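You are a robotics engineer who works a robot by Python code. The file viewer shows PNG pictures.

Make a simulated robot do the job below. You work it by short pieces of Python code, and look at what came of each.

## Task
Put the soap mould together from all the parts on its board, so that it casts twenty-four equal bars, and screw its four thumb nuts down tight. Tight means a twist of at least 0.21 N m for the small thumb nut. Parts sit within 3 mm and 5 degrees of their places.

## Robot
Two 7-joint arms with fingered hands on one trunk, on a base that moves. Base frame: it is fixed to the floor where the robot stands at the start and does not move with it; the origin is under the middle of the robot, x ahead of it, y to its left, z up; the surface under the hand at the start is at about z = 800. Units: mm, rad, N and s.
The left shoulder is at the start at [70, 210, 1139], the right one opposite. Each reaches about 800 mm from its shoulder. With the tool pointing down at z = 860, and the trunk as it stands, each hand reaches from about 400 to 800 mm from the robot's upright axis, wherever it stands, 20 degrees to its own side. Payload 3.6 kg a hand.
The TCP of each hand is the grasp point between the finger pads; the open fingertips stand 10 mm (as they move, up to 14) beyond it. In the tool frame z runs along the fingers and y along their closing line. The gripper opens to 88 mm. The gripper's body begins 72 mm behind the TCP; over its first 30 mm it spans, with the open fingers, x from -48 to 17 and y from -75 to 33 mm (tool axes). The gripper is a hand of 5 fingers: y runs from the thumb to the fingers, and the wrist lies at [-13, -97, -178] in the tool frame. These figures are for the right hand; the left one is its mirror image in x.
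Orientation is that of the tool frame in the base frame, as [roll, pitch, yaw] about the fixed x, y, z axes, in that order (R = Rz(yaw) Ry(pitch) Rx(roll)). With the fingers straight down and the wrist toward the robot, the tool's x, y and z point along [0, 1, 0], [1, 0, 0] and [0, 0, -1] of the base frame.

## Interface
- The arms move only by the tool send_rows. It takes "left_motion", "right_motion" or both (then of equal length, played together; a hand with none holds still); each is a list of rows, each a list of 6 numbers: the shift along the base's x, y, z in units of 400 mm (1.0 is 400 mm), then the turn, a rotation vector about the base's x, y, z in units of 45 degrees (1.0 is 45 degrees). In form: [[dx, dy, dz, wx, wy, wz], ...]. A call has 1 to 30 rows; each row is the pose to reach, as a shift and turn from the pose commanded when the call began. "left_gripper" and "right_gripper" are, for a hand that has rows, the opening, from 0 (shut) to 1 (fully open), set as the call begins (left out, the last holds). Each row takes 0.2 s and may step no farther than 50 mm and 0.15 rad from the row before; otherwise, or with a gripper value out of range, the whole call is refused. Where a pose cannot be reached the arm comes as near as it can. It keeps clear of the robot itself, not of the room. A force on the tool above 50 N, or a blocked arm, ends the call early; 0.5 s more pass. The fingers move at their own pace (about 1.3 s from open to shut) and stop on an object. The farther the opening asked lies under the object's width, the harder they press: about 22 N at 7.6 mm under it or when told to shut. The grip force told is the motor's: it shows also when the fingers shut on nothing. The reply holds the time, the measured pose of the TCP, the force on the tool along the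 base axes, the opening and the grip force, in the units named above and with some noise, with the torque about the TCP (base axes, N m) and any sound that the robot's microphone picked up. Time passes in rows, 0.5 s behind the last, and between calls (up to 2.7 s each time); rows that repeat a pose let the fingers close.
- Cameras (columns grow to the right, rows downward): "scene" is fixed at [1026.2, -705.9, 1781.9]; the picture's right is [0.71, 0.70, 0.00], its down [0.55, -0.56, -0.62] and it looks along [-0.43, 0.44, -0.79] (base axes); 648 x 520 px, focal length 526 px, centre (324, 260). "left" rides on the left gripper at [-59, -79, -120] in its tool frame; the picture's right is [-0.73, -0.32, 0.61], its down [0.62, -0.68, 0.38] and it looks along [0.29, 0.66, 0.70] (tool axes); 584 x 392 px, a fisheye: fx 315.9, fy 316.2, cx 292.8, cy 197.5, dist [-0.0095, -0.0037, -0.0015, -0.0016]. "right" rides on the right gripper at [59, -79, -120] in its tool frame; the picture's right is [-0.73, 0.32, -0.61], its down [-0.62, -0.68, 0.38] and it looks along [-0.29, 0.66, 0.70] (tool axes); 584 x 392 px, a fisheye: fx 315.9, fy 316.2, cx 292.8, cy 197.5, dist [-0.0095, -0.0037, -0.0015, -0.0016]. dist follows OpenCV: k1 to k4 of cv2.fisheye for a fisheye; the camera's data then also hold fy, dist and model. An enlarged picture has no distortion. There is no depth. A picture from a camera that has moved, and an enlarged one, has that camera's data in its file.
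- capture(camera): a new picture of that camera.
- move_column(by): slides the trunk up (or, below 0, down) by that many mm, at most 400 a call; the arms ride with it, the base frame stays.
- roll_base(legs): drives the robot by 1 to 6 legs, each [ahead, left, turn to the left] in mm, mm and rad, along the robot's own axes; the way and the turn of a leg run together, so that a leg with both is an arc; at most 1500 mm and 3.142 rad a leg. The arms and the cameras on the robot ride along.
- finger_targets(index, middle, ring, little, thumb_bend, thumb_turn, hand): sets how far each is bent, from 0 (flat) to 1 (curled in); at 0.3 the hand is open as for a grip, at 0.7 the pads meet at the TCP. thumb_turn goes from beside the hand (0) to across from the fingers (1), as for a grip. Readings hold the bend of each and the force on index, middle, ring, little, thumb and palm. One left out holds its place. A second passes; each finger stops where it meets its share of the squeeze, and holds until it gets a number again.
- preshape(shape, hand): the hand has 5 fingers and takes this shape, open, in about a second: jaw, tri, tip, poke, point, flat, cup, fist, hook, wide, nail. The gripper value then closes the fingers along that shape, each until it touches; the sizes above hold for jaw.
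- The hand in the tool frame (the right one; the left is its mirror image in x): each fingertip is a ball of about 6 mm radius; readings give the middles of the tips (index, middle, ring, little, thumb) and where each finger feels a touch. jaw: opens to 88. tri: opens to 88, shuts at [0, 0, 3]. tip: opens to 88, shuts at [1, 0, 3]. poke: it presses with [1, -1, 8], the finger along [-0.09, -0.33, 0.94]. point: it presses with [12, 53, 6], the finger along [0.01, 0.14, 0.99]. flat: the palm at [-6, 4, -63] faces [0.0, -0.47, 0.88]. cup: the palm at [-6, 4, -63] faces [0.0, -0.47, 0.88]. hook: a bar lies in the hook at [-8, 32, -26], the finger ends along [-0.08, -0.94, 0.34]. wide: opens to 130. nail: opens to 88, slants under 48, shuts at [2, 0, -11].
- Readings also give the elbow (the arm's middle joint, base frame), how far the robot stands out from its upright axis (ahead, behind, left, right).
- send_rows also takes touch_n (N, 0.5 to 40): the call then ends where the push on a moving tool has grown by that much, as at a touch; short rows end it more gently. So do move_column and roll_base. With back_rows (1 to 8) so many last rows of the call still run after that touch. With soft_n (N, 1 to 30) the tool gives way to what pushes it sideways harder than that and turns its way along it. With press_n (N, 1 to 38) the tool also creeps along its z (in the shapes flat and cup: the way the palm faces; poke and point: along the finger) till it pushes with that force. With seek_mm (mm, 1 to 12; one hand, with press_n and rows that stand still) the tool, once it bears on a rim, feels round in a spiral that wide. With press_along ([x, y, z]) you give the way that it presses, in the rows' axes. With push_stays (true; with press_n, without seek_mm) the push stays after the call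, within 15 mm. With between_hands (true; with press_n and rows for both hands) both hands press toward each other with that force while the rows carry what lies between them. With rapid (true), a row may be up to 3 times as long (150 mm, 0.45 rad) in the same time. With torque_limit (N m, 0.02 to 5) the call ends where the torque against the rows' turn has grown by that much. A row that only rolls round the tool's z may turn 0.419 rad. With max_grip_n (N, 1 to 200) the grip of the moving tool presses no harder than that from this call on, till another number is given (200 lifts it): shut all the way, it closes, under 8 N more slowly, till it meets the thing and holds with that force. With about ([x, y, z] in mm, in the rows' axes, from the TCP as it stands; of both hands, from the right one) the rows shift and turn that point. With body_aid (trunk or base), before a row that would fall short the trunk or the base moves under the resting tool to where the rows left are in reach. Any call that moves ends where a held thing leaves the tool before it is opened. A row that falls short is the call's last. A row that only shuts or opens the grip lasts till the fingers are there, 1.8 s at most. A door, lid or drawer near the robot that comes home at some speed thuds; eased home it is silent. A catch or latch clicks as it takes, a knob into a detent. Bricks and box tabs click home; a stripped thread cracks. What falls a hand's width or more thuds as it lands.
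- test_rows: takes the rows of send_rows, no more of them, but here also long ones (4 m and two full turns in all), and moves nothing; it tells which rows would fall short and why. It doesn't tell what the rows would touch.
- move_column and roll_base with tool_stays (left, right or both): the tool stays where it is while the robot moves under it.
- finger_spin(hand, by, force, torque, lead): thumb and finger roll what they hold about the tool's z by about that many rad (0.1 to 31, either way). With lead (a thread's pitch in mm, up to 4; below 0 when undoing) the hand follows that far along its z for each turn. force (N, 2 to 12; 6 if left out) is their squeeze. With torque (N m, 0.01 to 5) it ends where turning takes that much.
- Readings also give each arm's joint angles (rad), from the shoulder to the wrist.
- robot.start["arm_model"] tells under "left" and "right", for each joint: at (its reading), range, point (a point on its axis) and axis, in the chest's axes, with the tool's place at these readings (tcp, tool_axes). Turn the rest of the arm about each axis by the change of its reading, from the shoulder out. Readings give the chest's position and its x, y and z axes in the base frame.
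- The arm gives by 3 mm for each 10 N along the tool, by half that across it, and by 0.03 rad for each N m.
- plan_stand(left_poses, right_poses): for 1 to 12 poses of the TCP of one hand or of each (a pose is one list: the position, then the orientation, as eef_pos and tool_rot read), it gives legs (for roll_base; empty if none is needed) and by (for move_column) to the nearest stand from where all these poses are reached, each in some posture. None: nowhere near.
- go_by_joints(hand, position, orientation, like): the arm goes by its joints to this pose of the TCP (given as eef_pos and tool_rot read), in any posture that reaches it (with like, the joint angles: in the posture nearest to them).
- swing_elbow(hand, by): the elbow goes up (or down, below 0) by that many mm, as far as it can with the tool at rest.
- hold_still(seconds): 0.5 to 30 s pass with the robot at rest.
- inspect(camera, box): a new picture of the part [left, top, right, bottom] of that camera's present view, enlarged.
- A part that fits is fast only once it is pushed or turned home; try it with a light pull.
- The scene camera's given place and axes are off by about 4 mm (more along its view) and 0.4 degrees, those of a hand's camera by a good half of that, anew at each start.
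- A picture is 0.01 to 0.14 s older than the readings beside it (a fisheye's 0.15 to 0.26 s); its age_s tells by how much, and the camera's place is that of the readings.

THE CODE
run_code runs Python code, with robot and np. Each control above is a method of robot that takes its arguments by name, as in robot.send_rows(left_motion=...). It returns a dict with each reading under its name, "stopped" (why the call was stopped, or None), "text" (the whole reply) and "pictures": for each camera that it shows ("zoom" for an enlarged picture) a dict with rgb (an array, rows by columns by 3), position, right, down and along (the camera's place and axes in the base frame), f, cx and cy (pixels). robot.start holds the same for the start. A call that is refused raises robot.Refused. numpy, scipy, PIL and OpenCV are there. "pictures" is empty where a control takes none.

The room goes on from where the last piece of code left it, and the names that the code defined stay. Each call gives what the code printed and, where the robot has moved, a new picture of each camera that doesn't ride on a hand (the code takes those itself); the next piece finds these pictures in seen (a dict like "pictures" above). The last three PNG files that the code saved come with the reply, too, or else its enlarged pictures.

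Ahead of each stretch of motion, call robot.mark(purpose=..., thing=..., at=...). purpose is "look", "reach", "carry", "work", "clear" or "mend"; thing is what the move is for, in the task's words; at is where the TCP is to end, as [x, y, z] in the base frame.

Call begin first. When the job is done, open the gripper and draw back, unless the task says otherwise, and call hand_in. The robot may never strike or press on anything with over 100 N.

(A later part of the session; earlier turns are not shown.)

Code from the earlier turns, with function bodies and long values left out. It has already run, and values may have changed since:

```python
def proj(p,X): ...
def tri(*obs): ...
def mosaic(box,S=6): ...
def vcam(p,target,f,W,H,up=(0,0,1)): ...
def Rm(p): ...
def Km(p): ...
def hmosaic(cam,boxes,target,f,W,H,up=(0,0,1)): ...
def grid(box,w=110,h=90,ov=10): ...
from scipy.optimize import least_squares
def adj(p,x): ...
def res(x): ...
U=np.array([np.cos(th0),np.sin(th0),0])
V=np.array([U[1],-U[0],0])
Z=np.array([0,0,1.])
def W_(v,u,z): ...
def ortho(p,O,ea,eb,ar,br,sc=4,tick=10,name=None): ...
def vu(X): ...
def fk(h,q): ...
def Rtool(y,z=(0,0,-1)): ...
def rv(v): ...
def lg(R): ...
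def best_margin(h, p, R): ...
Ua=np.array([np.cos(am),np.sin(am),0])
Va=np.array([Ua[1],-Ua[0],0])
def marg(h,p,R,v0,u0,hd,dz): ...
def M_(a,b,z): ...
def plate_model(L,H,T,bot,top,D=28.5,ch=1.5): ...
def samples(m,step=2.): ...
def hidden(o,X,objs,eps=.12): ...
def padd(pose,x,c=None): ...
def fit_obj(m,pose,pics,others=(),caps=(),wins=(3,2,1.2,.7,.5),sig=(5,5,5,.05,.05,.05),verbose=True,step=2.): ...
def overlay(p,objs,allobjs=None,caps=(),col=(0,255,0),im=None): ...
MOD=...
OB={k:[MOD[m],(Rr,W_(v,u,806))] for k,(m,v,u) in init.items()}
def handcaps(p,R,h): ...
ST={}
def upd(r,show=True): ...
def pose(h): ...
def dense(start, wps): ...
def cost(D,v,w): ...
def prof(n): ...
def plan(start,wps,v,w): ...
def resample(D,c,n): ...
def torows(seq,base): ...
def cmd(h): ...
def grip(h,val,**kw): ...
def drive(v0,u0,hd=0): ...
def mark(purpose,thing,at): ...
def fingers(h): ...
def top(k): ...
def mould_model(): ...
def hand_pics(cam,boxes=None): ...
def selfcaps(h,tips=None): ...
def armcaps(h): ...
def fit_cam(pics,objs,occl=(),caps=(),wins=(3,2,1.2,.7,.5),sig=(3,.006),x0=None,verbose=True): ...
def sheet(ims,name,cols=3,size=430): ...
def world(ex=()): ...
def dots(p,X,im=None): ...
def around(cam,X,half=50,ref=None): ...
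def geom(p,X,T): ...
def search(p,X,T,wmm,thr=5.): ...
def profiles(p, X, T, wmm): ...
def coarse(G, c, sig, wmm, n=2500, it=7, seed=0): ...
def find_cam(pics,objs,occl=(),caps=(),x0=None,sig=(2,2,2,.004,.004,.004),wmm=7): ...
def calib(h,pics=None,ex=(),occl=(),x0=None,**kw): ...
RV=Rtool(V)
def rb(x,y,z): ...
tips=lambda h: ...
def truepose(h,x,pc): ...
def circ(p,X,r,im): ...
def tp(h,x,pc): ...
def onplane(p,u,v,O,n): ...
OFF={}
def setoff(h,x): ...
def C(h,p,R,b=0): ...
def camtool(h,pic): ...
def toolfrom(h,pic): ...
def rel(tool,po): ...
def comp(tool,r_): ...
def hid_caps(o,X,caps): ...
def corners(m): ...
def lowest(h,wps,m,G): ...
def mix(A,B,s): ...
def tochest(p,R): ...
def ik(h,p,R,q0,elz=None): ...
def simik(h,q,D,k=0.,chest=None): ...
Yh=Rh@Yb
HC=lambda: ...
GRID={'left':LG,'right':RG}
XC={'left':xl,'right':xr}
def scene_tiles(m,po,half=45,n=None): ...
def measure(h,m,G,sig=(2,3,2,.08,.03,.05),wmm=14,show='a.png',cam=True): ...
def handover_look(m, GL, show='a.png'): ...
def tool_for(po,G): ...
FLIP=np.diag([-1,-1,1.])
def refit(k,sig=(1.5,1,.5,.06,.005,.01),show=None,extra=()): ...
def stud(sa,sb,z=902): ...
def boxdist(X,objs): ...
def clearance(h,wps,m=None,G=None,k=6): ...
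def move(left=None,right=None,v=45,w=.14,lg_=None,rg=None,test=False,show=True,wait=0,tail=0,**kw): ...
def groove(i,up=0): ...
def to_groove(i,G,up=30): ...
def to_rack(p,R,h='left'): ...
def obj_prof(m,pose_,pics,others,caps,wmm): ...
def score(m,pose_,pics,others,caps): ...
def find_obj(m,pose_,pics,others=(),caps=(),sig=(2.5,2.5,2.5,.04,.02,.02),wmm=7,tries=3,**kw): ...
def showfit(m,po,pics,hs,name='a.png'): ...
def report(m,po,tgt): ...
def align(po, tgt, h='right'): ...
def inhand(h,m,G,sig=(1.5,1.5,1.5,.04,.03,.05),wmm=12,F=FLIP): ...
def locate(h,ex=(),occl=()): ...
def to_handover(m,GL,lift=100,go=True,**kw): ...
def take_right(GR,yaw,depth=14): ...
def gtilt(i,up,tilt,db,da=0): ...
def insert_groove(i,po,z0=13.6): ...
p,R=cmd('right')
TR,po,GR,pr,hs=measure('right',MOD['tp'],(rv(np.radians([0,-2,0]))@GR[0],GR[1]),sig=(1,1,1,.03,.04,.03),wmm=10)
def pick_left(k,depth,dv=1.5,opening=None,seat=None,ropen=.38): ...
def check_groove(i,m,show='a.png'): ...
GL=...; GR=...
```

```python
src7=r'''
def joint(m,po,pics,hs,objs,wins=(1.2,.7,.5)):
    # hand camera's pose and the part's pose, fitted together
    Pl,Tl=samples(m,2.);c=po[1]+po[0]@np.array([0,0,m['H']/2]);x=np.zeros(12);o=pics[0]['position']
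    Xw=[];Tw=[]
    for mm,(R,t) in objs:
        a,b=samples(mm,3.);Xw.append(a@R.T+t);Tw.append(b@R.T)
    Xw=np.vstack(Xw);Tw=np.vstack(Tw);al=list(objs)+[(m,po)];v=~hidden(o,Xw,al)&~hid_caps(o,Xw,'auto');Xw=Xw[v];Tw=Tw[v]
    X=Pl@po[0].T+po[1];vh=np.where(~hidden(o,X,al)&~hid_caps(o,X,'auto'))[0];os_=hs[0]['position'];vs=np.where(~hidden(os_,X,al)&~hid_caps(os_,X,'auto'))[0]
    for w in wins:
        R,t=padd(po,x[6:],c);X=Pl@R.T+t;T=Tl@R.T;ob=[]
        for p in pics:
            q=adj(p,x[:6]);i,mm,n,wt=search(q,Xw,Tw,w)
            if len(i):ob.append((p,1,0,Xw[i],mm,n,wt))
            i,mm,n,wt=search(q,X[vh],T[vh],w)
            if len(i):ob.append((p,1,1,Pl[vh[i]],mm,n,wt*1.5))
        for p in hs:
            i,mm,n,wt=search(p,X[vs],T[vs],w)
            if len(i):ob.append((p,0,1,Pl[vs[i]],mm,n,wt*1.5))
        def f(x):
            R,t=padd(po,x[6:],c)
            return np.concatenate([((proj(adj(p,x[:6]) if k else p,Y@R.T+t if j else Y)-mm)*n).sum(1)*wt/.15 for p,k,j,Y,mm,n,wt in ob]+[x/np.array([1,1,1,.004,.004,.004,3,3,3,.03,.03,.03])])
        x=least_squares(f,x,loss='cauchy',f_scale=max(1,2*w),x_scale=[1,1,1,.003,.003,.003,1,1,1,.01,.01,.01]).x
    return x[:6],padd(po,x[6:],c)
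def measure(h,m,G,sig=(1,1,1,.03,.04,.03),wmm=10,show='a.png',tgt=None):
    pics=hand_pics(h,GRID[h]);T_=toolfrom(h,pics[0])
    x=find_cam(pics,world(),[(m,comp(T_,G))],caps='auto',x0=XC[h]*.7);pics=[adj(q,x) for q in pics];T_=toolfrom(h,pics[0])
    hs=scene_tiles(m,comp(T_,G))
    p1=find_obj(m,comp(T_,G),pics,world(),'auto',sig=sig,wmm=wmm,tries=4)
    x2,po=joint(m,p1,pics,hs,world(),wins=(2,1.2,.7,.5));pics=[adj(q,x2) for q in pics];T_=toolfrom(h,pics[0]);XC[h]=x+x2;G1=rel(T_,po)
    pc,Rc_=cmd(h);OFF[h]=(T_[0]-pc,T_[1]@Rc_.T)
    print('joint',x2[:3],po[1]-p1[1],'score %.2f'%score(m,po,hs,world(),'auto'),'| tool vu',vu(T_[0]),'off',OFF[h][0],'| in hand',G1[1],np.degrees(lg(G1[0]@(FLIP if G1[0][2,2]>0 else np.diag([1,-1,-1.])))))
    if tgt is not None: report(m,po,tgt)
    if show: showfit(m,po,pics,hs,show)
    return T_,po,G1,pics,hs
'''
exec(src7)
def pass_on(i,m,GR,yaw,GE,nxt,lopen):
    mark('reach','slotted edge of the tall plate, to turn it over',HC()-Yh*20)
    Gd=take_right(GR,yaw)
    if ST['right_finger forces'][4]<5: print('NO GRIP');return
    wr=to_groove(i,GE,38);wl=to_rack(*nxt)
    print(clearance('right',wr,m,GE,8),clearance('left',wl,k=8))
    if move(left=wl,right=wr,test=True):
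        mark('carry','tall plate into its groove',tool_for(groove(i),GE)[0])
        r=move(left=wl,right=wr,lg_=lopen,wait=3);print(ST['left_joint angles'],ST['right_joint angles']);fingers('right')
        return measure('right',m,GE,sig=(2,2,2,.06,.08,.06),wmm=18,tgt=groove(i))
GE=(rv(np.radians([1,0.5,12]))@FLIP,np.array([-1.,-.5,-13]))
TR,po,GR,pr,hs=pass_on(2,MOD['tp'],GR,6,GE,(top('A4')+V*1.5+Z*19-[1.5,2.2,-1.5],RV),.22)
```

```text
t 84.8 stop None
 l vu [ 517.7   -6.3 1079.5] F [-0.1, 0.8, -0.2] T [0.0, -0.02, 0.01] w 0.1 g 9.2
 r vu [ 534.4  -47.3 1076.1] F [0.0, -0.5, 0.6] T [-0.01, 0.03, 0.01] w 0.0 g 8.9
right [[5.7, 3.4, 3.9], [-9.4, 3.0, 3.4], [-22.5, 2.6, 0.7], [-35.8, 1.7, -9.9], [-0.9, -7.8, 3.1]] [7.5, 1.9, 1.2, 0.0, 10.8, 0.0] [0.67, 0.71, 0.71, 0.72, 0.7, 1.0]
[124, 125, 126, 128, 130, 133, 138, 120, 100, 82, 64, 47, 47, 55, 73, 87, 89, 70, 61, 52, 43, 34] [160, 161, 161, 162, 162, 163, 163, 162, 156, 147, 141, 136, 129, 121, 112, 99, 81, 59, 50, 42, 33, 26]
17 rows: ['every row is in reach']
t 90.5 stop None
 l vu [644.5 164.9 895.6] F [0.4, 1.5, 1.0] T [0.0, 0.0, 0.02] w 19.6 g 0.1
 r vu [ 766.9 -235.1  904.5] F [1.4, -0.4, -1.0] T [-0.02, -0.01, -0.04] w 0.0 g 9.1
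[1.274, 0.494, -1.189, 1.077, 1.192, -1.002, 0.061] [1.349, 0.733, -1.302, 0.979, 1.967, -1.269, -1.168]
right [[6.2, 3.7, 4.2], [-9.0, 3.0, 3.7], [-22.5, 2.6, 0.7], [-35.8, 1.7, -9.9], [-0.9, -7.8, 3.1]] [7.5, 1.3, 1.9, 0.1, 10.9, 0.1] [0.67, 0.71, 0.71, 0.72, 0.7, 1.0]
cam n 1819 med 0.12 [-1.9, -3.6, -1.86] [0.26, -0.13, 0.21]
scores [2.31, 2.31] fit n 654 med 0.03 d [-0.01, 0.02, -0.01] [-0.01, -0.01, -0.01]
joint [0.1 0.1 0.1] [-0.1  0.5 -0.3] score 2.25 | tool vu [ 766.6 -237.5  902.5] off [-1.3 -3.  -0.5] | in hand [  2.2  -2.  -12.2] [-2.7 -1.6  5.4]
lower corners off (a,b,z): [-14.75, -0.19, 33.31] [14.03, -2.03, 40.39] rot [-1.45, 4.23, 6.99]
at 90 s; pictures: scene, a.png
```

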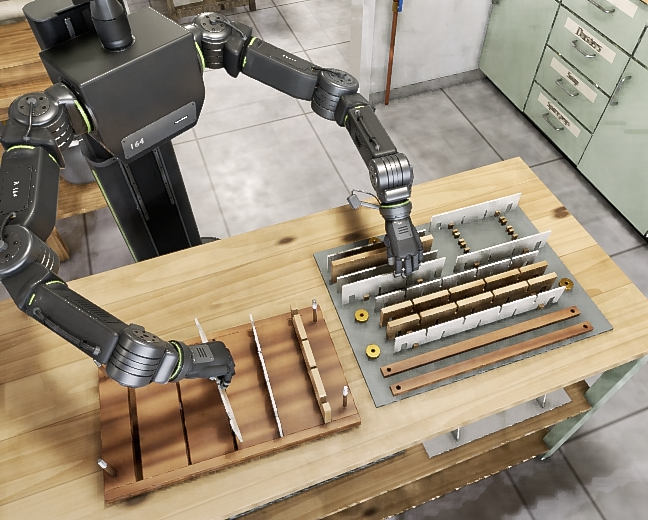

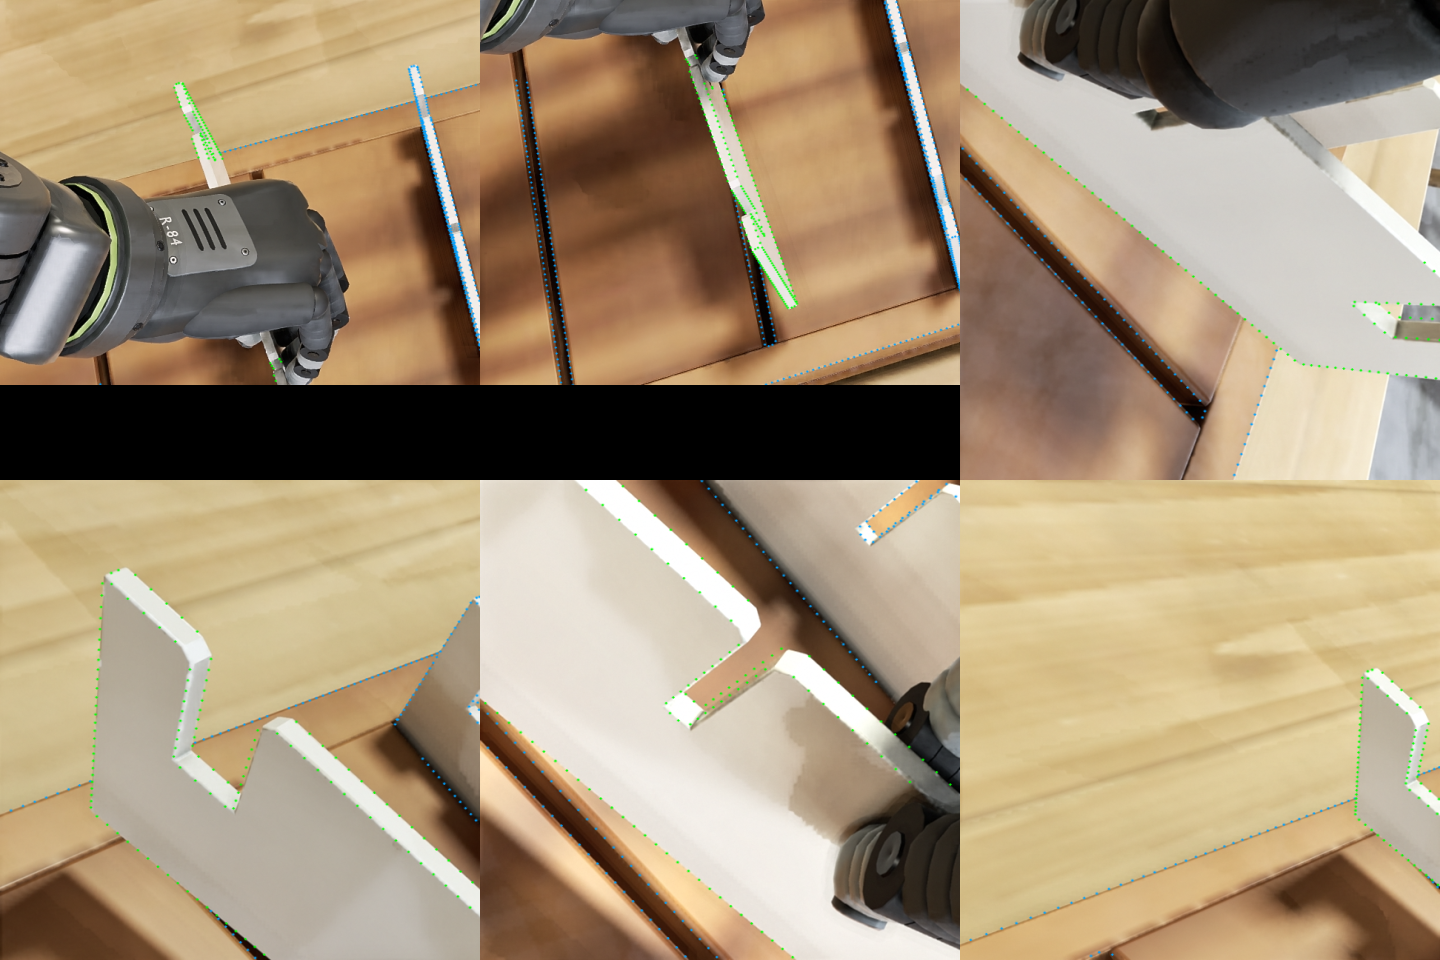

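```python
def square(i,m,po,GR,up=16.5,show=None):
    t=align(po,gtilt(i,up,1.7,2.5))
    if not move(right=[t],test=True): return
    r=move(right=[t],v=9,w=.055,show=False);return measure('right',m,GR,tgt=groove(i),show=show)
def dip(i,m,po,GR,show='a.png'):
    z0=min(15.,(po[0]@np.array([-119.25,0,68])+po[1])[2]-810)
    w=[align(po,gtilt(i,max(z0,14),1.7,2.5)),align(po,gtilt(i,max(z0,14)-.8,1.7,2.5)),align(po,gtilt(i,6,1.7,2.3))]
    r=move(right=w,v=2.6,w=.012,touch_n=10,show=False);print(r['stopped'],ST['right_force']);return measure('right',m,GR,tgt=groove(i),show=show)
TR,po,GR,pr,hs=square(2,MOD['tp'],po,GR)
TR,po,GR,pr,hs=dip(2,MOD['tp'],po,GR)
```

```text
3 rows: ['every row is in reach']
cam n 1059 med 0.10 [-0.0, -2.5, -2.95] [0.01, -0.25, 0.43]
scores [3.0, 3.0] fit n 668 med 0.03 d [-0.0, 0.01, -0.0] [-0.0, -0.0, -0.0]
joint [-0.3 -0.  -0.2] [-0.8  0.6 -0.3] score 2.54 | tool vu [ 770.3 -232.2  884.8] off [-0.6 -2.2 -1.4] | in hand [  2.7  -2.  -12.4] [-2.7 -2.   5.7]
lower corners off (a,b,z): [1.19, 3.23, 14.1] [0.54, 3.0, 24.48] rot [-2.49, -0.12, -0.16]
None [-0.9, -0.8, -0.9]
cam n 913 med 0.07 [-0.67, -2.12, -2.59] [0.02, -0.36, 0.22]
scores [2.57, 2.57] fit n 661 med 0.09 d [-0.0, 0.01, -0.01] [-0.0, -0.0, -0.0]
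joint [ 0.2 -0.   0.1] [0.2 0.2 0.1] score 2.57 | tool vu [ 770.  -232.9  877. ] off [-0.6 -1.8  0.5] | in hand [  2.   -2.3 -12.7] [-2.4 -1.4  5.4]
lower corners off (a,b,z): [0.16, 2.25, 9.22] [-0.37, 2.2, 14.3] rot [-1.22, -0.25, -0.13]
at 94 s; pictures: scene, a.png
```

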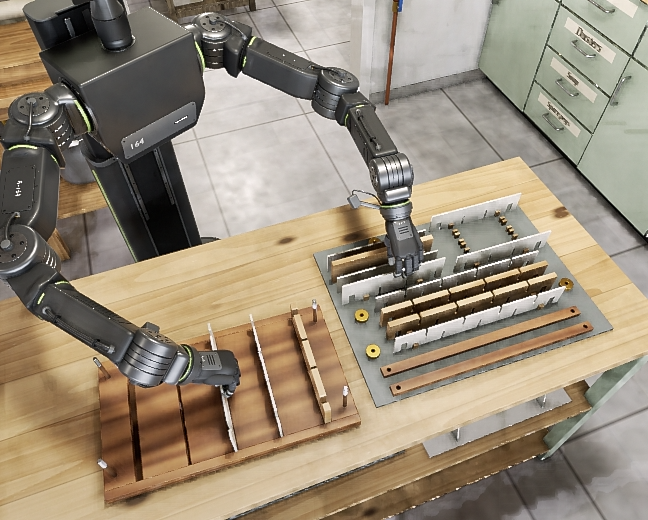

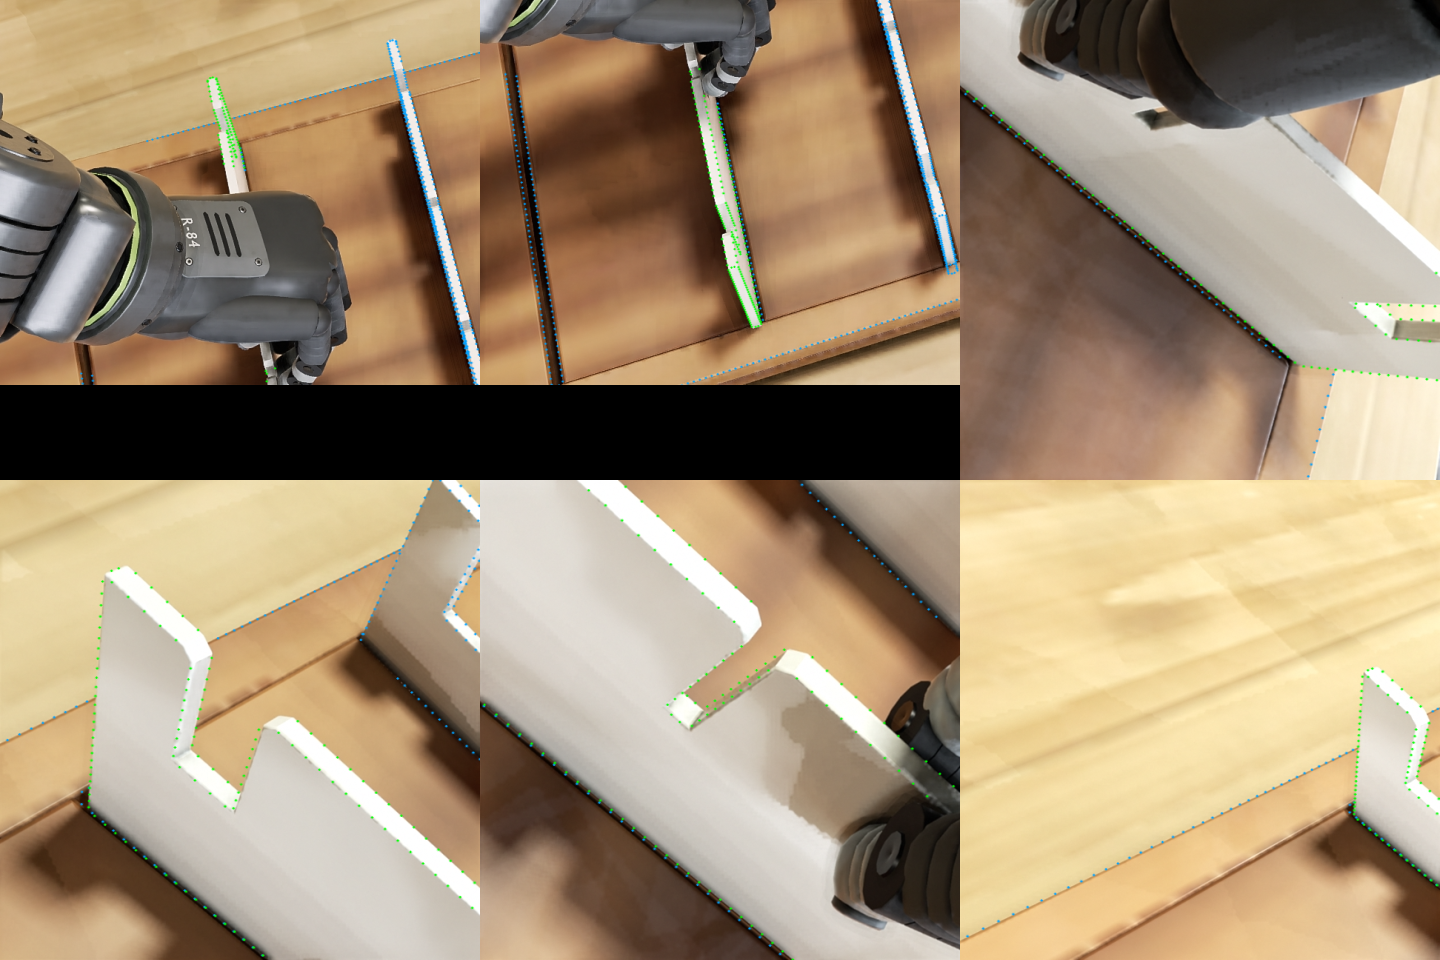

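```python
def seat(i,m,po,GR,show='a.png'):
    w=[align(po,gtilt(i,6,1.6,1.5))+(1,),align(po,gtilt(i,5.5,1.6,-1.6))+(1,),align(po,gtilt(i,-2.,0,-1.4))]
    r=move(right=w,v=2.6,w=.014,touch_n=10,show=False);print(r['stopped'],ST['right_force']);return measure('right',m,GR,tgt=groove(i),show=show)
TR,po,GR,pr,hs=seat(2,MOD['tp'],po,GR)
```

```text
None [3.6, -1.4, 8.0]
cam n 724 med 0.07 [-0.63, -1.56, -3.35] [-0.19, -0.48, 0.24]
scores [2.28, 2.28] fit n 392 med 0.04 d [-0.02, 0.03, -0.05] [-0.02, 0.0, -0.0]
joint [-0.1  0.2  0.1] [-0.   0.2 -0.1] score 2.10 | tool vu [ 767.8 -232.6  864.8] off [-0.5 -0.9 -1.7] | in hand [  1.2  -2.6 -13.6] [-2.2 -1.3  5.8]
lower corners off (a,b,z): [0.06, -0.18, -0.01] [-0.13, -0.18, 1.06] rot [-0.26, -0.12, -0.05]
at 96 s; pictures: scene, a.png
```

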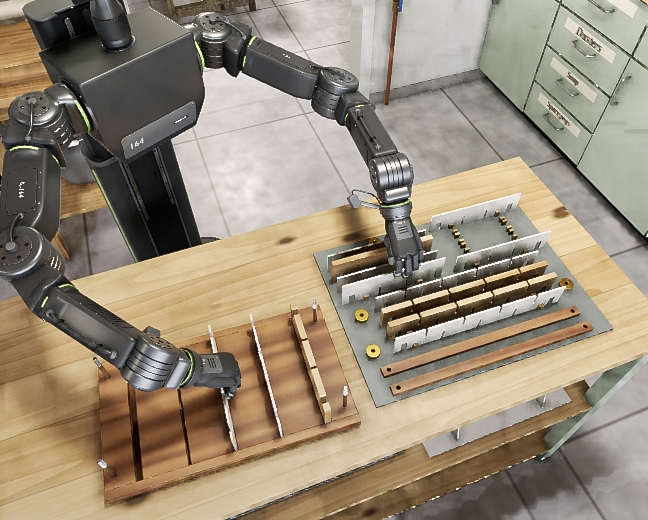

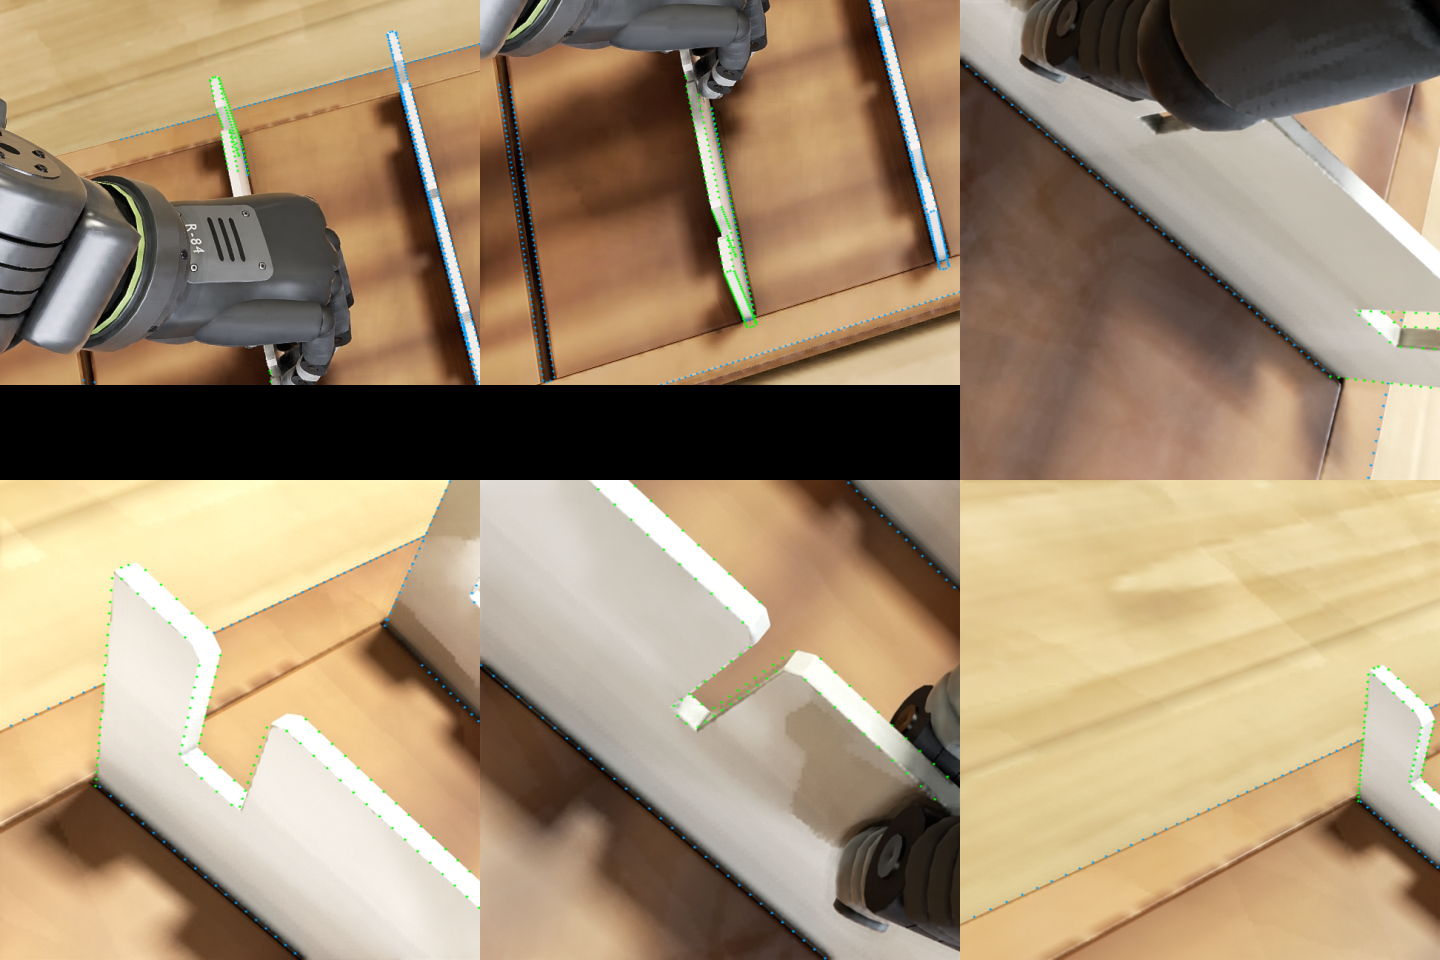

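```python
OB['G2']=[MOD['tp'],po]
GL=pick_left('A4',10,seat=Va*1.2+Z*1)
check_groove(2,MOD['tp'],'b.png')
if ST['left_finger forces'][4]>5:
    held=OB.pop('A4')
    if to_handover(MOD['tp'],GL):
        GL,GR,TR,p2=handover_look(MOD['tp'],(rv(np.radians([1,3.5,-7]))@np.diag([1,-1,-1.]),np.array([3,-3,58.])))
```

```text
cam n 2791 med 0.09 [3.14, -0.38, -1.46] [0.09, 0.07, 0.22]
left true vu [645.2 168.4 893.4] off [ 1.1  0.  -1.1] [-0.   0.2  0. ]
t 97.6 stop None
 l vu [643.8 168.5 865.3] F [-0.5, -0.3, 0.3] T [0.03, 0.02, 0.01] w 19.6 g 0.1
 r vu [ 768.3 -232.1  868. ] F [-1.0, -0.3, 7.2] T [-0.02, 0.02, 0.0] w 0.0 g 8.7
left [[-4.3, 16.7, 3.6], [10.2, 15.9, 3.5], [23.2, 16.0, -0.5], [36.2, 17.9, -9.6], [-0.5, -16.9, 2.0]] [0.0, 0.1, 0.1, 0.0, 0.1, 0.0] [0.61, 0.61, 0.61, 0.61, 0.61, 1.0]
t 100.8 stop None
 l vu [644.3 168.3 864.8] F [0.9, 0.2, 0.4] T [0.01, 0.06, -0.12] w 0.1 g 9.2
 r vu [ 768.6 -232.5  868.1] F [-0.7, 0.8, -0.1] T [0.02, 0.04, 0.0] w 31.9 g 0.1
left [[-5.3, 3.2, 3.0], [9.0, 4.5, 2.0], [23.2, 2.9, -0.5], [35.0, 1.7, -10.0], [-0.2, -8.0, 3.5]] [4.5, 0.5, 2.4, 1.9, 9.6, 0.0] [0.7, 0.71, 0.71, 0.71, 0.7, 1.0]
cam n 1764 med 0.09 [2.48, 0.57, -1.95] [-0.06, 0.07, 0.13]
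left true vu [644.1 171.3 863.2] off [ 0.8  0.6 -1.9] [ 0.3  0.2 -0.1]
scores [2.01, 2.01] fit n 1204 med 0.05 d [-0.0, 0.0, -0.0] [-0.0, 0.0, 0.0]
A4 foot [643.5 170.7 806.1] top [640.3 170.7 874. ] rot [-1.4 -2.5  0.2]
[-1.  -0.4 57. ] [-2.8 -0.3 -0.4]
cam n 701 med 0.07 [-0.27, -1.89, -2.75] [0.03, -0.21, 0.21]
right true vu [ 768.9 -233.1  864.7] off [-0.8 -1.2 -2.8] [ 0.1 -0.2  0.2]
scores [2.09, 2.09] fit n 754 med 0.07 d [0.0, 0.0, -0.0] [0.0, -0.0, -0.0]
G2 foot [ 767.3 -234.9  878.5] top [ 767.7 -235.3  810.5] rot [-0.2  0.1  0. ]
lower corners off (a,b,z): [-0.47, 0.21, -0.09] [-0.51, 0.21, 1.07] rot [-0.28, -0.36, -0.01]
[25, 26, 27, 28, 37, 46, 52, 55, 57, 58, 59, 60, 59, 59, 63, 77, 96, 110] [12, 12, 12, 14, 21, 39, 53, 62, 73, 87, 103, 123, 135, 148, 152, 155, 158, 161]
17 rows: ['every row is in reach']
t 104.9 stop None
 l vu [ 517.7  -12.1 1079.8] F [0.3, 0.1, -0.3] T [0.03, 0.0, 0.01] w 0.1 g 9.5
 r vu [ 547.2  -89.9 1077.5] F [0.3, 0.0, 0.0] T [0.03, -0.01, 0.02] w 31.9 g 0.0
[0.724, 0.927, -0.757, 2.079, 1.593, -0.305, 1.178] [1.459, 1.031, -1.689, 2.229, 2.625, 0.394, 0.365]
left [[-5.1, 4.9, 3.7], [9.4, 3.9, 2.2], [23.2, 2.9, -0.5], [35.9, 1.1, -9.9], [-0.2, -7.4, 3.3]] [6.3, 1.1, 0.6, 0.7, 8.5, 0.0] [0.69, 0.71, 0.71, 0.72, 0.7, 1.0]
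scores [2.43, 2.43] fit n 561 med 0.04 d [-0.0, 0.0, -0.01] [-0.0, -0.0, 0.0]
in left [ 2.8 -1.1 57. ] [-1.4  3.4 -6. ]
scores [2.14, 2.14] fit n 567 med 0.07 d [-0.0, -0.01, 0.0] [0.0, -0.0, 0.0]
in right [-1.4  0.4 26.5] [0.9 3.4 5.9] cams differ [ 2.4 -1.3 -0.6] [0.1 0.2 0.1]
at 105 s; pictures: scene, b.png, a.png
```

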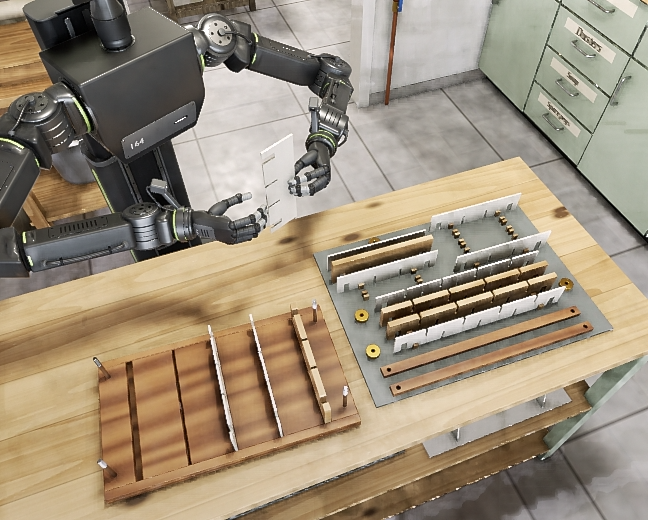

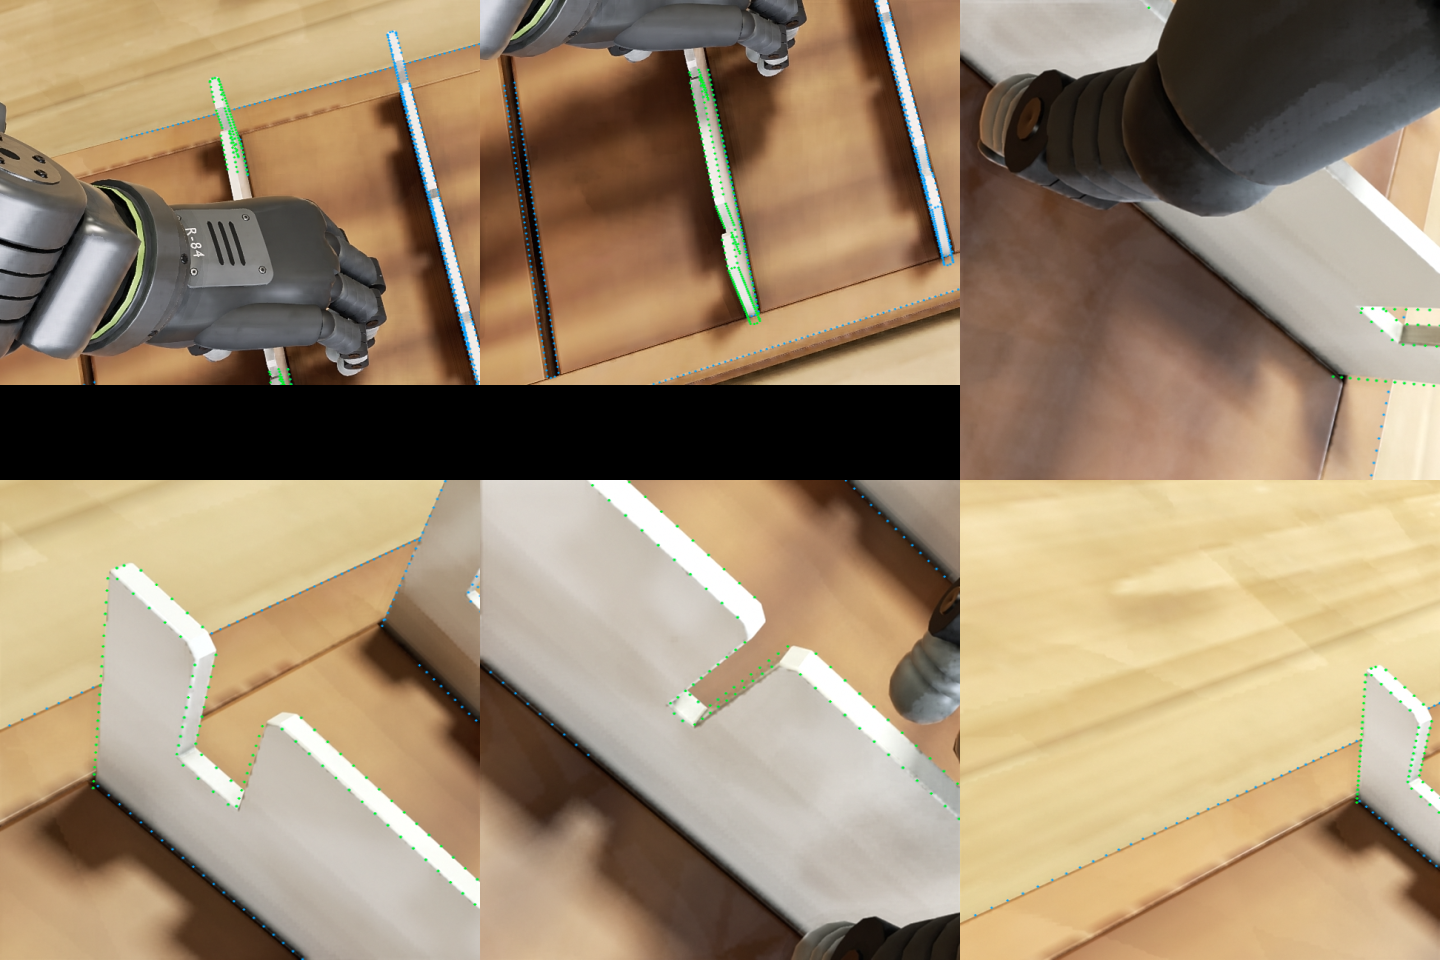

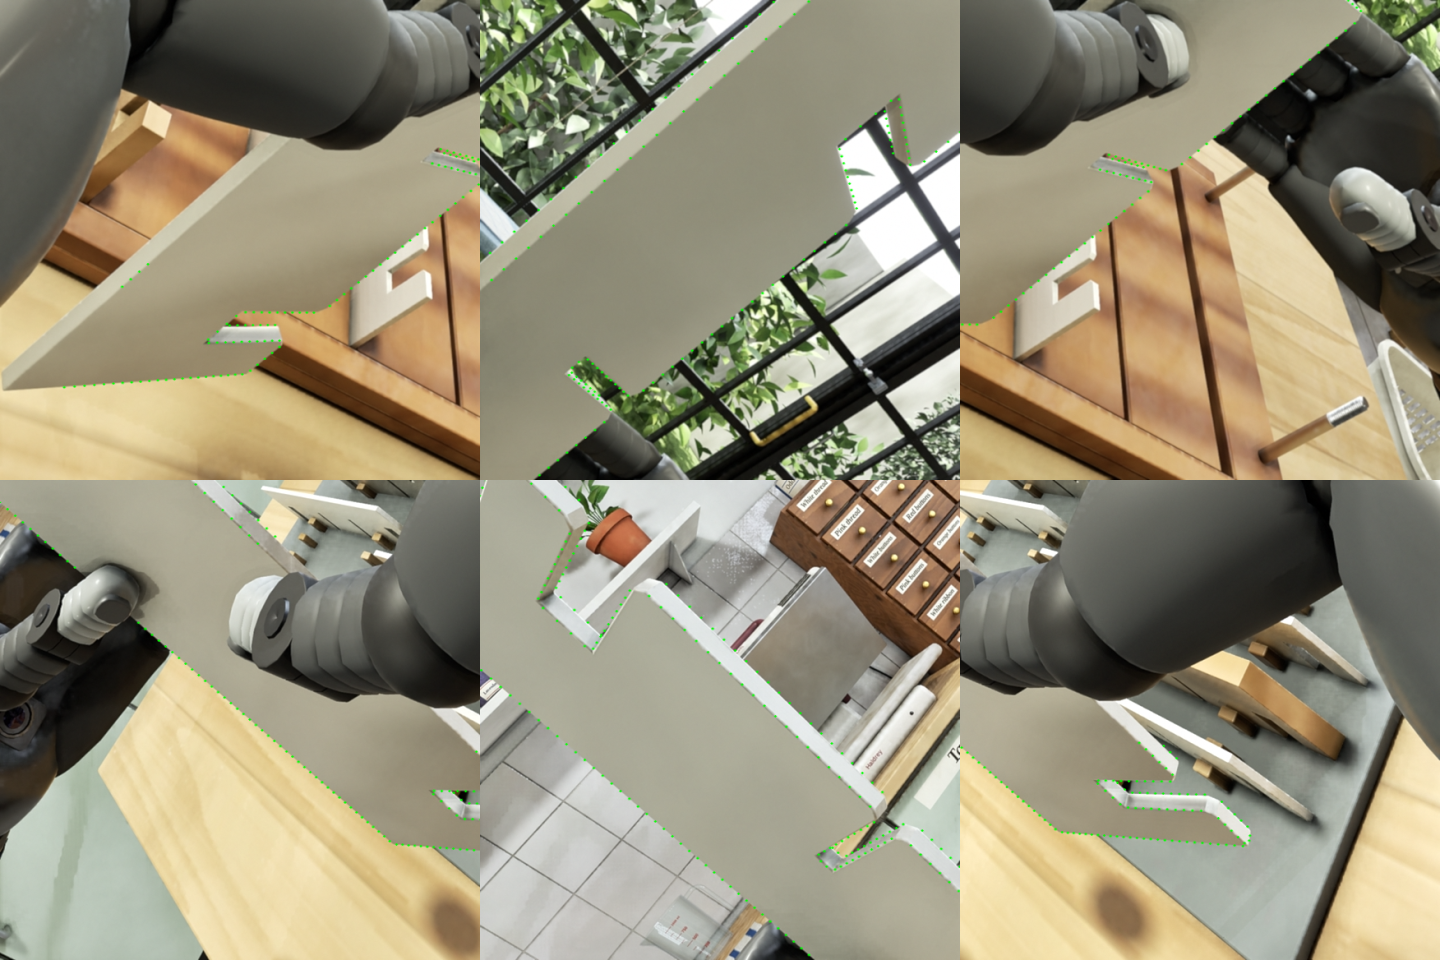

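```python
GE=(rv(np.radians([-1.5,-1,7]))@FLIP,np.array([1.,-1.8,-12.5]))
TR,po,GR,pr,hs=pass_on(3,MOD['tp'],GR,6,GE,(top('A2')+V*.8+Z*19-[1.2,.5,-1.5],RV),.235)
TR,po,GR,pr,hs=square(3,MOD['tp'],po,GR,show='a.png')
```

```text
t 109.2 stop None
 l vu [ 516.1  -11.8 1079.7] F [0.4, -1.3, -0.6] T [-0.03, 0.06, 0.06] w 0.1 g 9.1
 r vu [ 532.7  -49.8 1077.9] F [-1.1, 0.9, 0.5] T [0.01, -0.07, 0.0] w 0.0 g 9.0
right [[5.2, 5.0, 3.2], [-8.7, 2.9, 3.9], [-22.7, 0.5, -0.1], [-36.1, -0.6, -9.5], [-0.1, -7.8, 2.2]] [3.0, 3.2, 2.2, 0.2, 9.2, 0.0] [0.71, 0.71, 0.71, 0.72, 0.69, 1.0]
[122, 124, 126, 128, 130, 133, 135, 120, 104, 87, 63, 62, 48, 49, 67, 83, 89, 71, 62, 53, 43, 34] [161, 162, 162, 163, 163, 164, 164, 164, 159, 151, 144, 138, 132, 124, 114, 99, 81, 58, 49, 40, 32, 24]
17 rows: ['every row is in reach']
t 115.9 stop None
 l vu [579.2 169.4 894.6] F [-0.7, -0.3, 0.9] T [0.02, 0.03, -0.01] w 21.6 g 0.1
 r vu [ 765.8 -318.4  903.2] F [-0.8, 0.9, -0.4] T [0.02, 0.01, -0.02] w 0.0 g 9.0
[1.147, 0.712, -1.093, 1.443, 1.114, -1.073, 0.185] [1.403, 0.939, -1.445, 1.1, 2.059, -1.244, -1.157]
right [[5.4, 5.9, 3.4], [-9.4, 2.1, 3.9], [-22.8, 0.5, -0.1], [-36.1, -0.6, -9.5], [0.1, -8.4, 2.1]] [4.3, 3.3, 0.8, 0.0, 8.3, 0.0] [0.7, 0.71, 0.72, 0.72, 0.69, 1.0]
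cam n 1344 med 0.12 [-0.78, -2.5, -2.74] [-0.04, -0.49, 0.17]
scores [1.75, 1.72, 1.71] fit n 436 med 0.04 d [-0.09, -0.08, 0.18] [0.08, -0.0, 0.02]
joint [-0.1  0.1  0. ] [-0.3  0.8 -0.3] score 0.34 | tool vu [ 766.5 -320.1  901.2] off [-0.8 -2.2 -2.3] | in hand [  5.4  -1.2 -16.9] [ 2.3 -1.6 14.4]
lower corners off (a,b,z): [8.13, -2.05, 37.39] [-20.99, -3.91, 43.22] rot [-1.19, -3.54, -7.06]
3 rows: ['every row is in reach']
cam n 1300 med 0.11 [-0.87, -1.81, -1.88] [0.06, -0.2, 0.07]
scores [2.41, 2.41] fit n 444 med 0.04 d [-0.03, -0.03, 0.05] [0.03, 0.01, 0.02]
joint [ 0. -0. -0.] [ 0.5  0.6 -1. ] score 0.39 | tool vu [ 771.3 -316.7  880.9] off [-0.7 -2.5 -2.6] | in hand [  4.7  -1.2 -16.6] [ 2.2 -0.6 13.9]
lower corners off (a,b,z): [-0.68, 2.21, 18.04] [0.23, 2.19, 20.81] rot [-0.67, -0.1, 0.22]
at 117 s; pictures: scene, a.png
```

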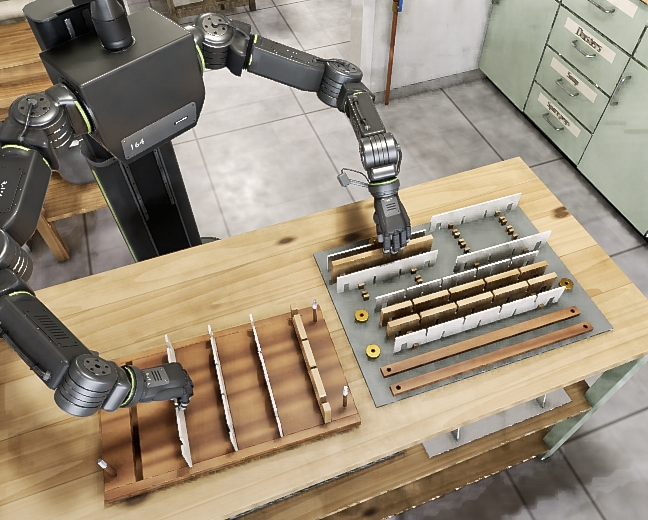

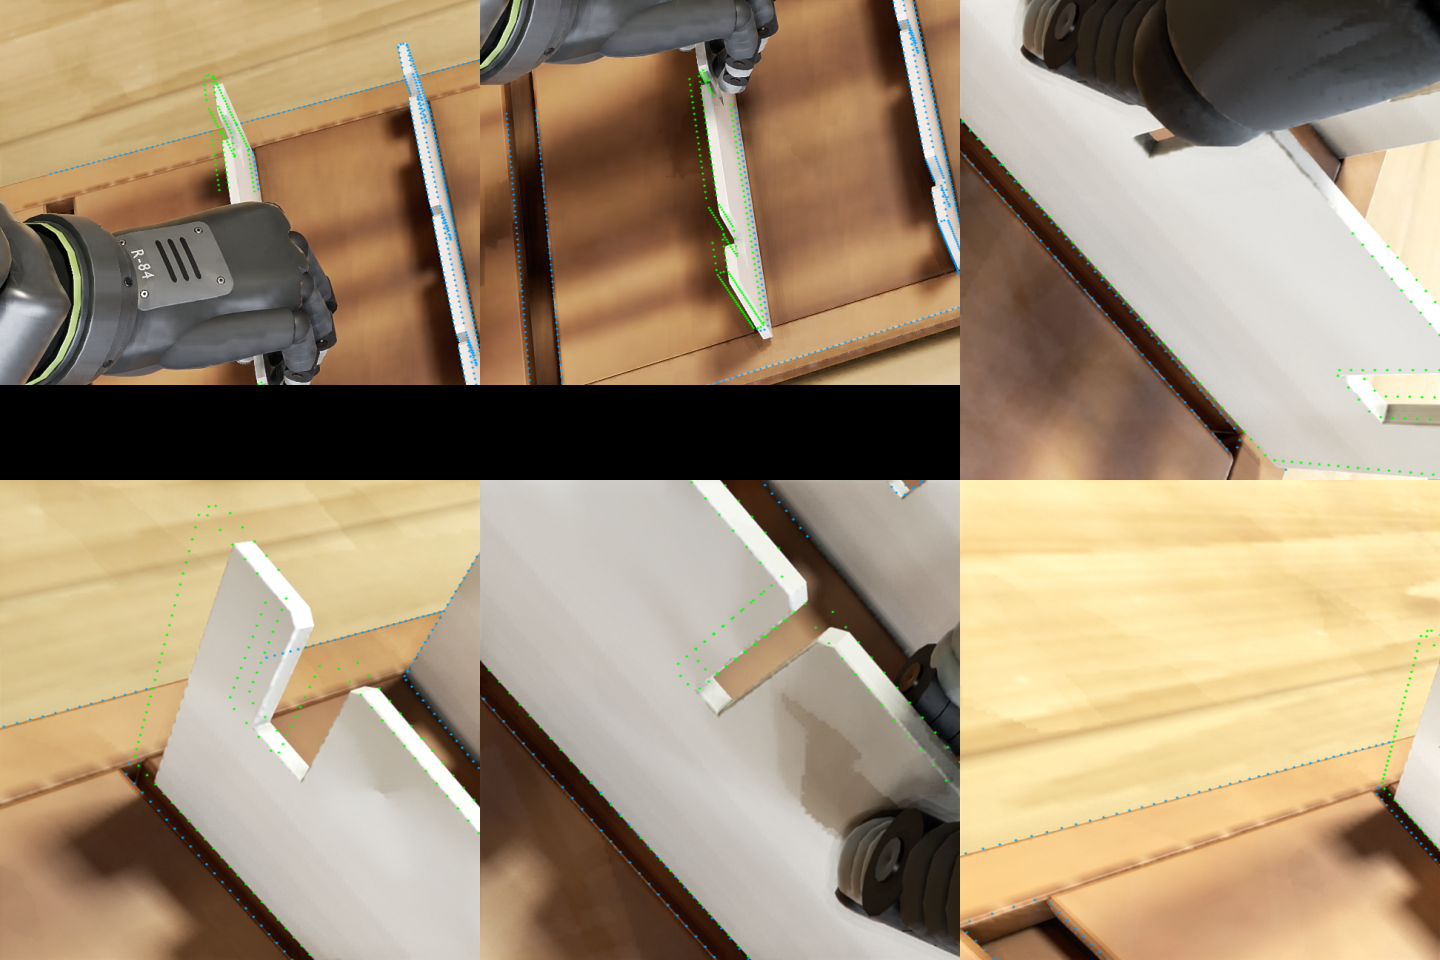

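```python
src8=r'''
def measure(h,m,G,sig=(1,1,1,.03,.04,.03),wmm=10,show='a.png',tgt=None,minscore=1.3,pics=None):
    pics=pics or hand_pics(h,GRID[h]);T_=toolfrom(h,pics[0]);F=FLIP if G[0][2,2]>0 else np.diag([1,-1,-1.])
    x=find_cam(pics,world(),[(m,comp(T_,G))],caps='auto',x0=XC[h]*.7);pics=[adj(q,x) for q in pics];T_=toolfrom(h,pics[0])
    hs=scene_tiles(m,comp(T_,G));best=(-9,)
    tz=GRIPZ.get(id(m),None)
    for k,(dy,dz) in enumerate(((0,0),(0,0),(0,5),(0,-5),(4,0),(-4,0),(0,9),(4,5),(-4,5))):
        dR=rv(np.radians([0,dy,dz]));G0=(dR@G[0],dR@G[1]) if k!=1 else (G[0],np.array([0,-1,G[1][2]+(2 if F is FLIP else 0)]))
        p1=find_obj(m,comp(T_,G0),pics+hs,world(),'auto',sig=sig if k==0 else (3,2.5,2.5,.05,.05,.05),wmm=wmm if k==0 else 14,tries=3)
        s=min(score(m,p1,hs,world(),'auto'),score(m,p1,pics,world(),'auto'))
        if s>best[0]: best=(s,p1)
        if s>minscore: break
    p1=best[1]
    x2,po=joint(m,p1,pics,hs,world(),wins=(1.5,1.,.7,.5));pics=[adj(q,x2) for q in pics];T_=toolfrom(h,pics[0]);XC[h]=x+x2;G1=rel(T_,po)
    pc,Rc_=cmd(h);OFF[h]=(T_[0]-pc,T_[1]@Rc_.T);s=(score(m,po,hs,world(),'auto'),score(m,po,pics,world(),'auto'))
    print('joint',x2[:3],po[1]-p1[1],'score %.2f %.2f'%s,'| tool vu',vu(T_[0]),'off',OFF[h][0],'| in hand',G1[1],np.degrees(lg(G1[0]@F)))
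    if tgt is not None: report(m,po,tgt)
    bad=min(s)<minscore
    if show or bad: showfit(m,po,pics,hs,show or 'a.png')
    global LAST;LAST=(T_,po,G1,pics,hs)
    if bad: raise RuntimeError('poor fit')
    return LAST
GRIPZ={}
'''
exec(src8)
TR,po,GR,pr,hs=measure('right',MOD['tp'],(GR[0],np.array([0,-1,-13.])),sig=(2,2,2,.04,.04,.04),wmm=14,tgt=groove(3))
```

```text
cam n 1299 med 0.11 [-0.86, -1.82, -1.89] [0.06, -0.2, 0.07]
scores [2.81, 2.81] fit n 863 med 0.05 d [-0.05, 0.02, 0.01] [0.0, -0.01, -0.0]
joint [-0.2  0.1 -0. ] [0. 0. 0.] score 2.58 2.97 | tool vu [ 771.2 -316.7  880.9] off [-0.8 -2.5 -2.5] | in hand [ -0.3   1.  -12.7] [ 3.4 -0.4 13.8]
lower corners off (a,b,z): [1.34, 6.35, 14.33] [2.44, 6.34, 16.94] rot [-0.63, -1.32, 0.26]
at 117 s; pictures: a.png
```

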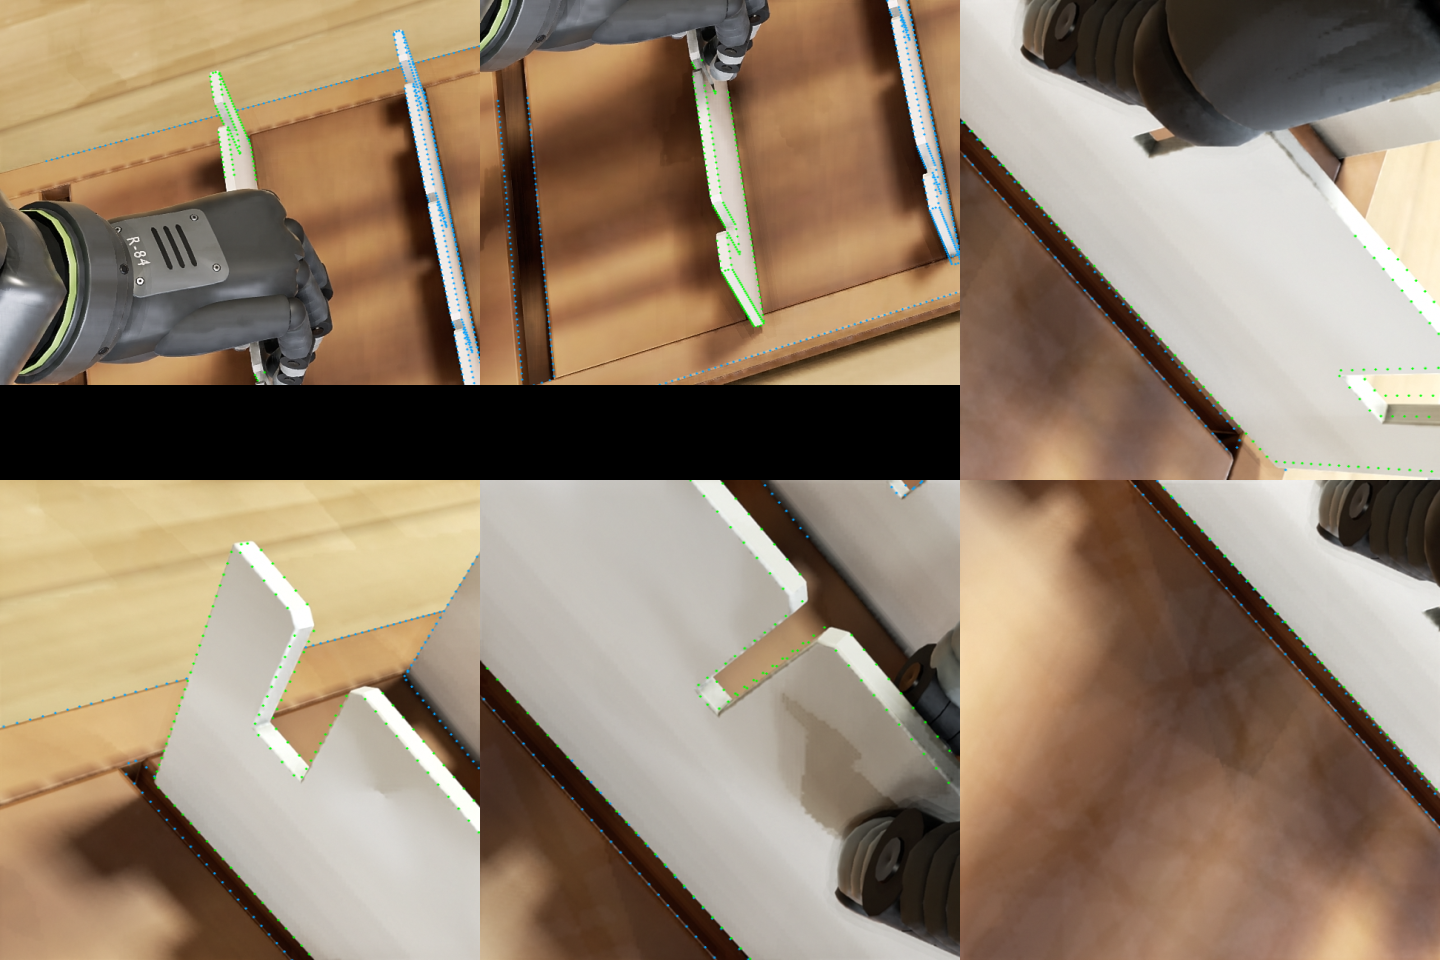

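```python
TR,po,GR,pr,hs=dip(3,MOD['tp'],po,GR)
```

```text
None [0.8, -0.4, -0.4]
cam n 1215 med 0.08 [-1.42, -1.22, -2.12] [0.07, -0.42, 0.21]
scores [2.72, 2.72] fit n 861 med 0.04 d [-0.0, 0.0, 0.0] [-0.0, 0.0, 0.0]
joint [ 0.1 -0.1 -0. ] [ 0. -0. -0.] score 2.78 2.69 | tool vu [ 765.7 -319.2  876. ] off [-0.8 -1.8 -1.4] | in hand [ -0.5   0.1 -13.3] [ 3.  -1.7 14.1]
lower corners off (a,b,z): [0.42, 3.75, 5.51] [0.56, 3.46, 17.27] rot [-2.83, 0.82, 0.05]
at 119 s; pictures: scene, a.png
```

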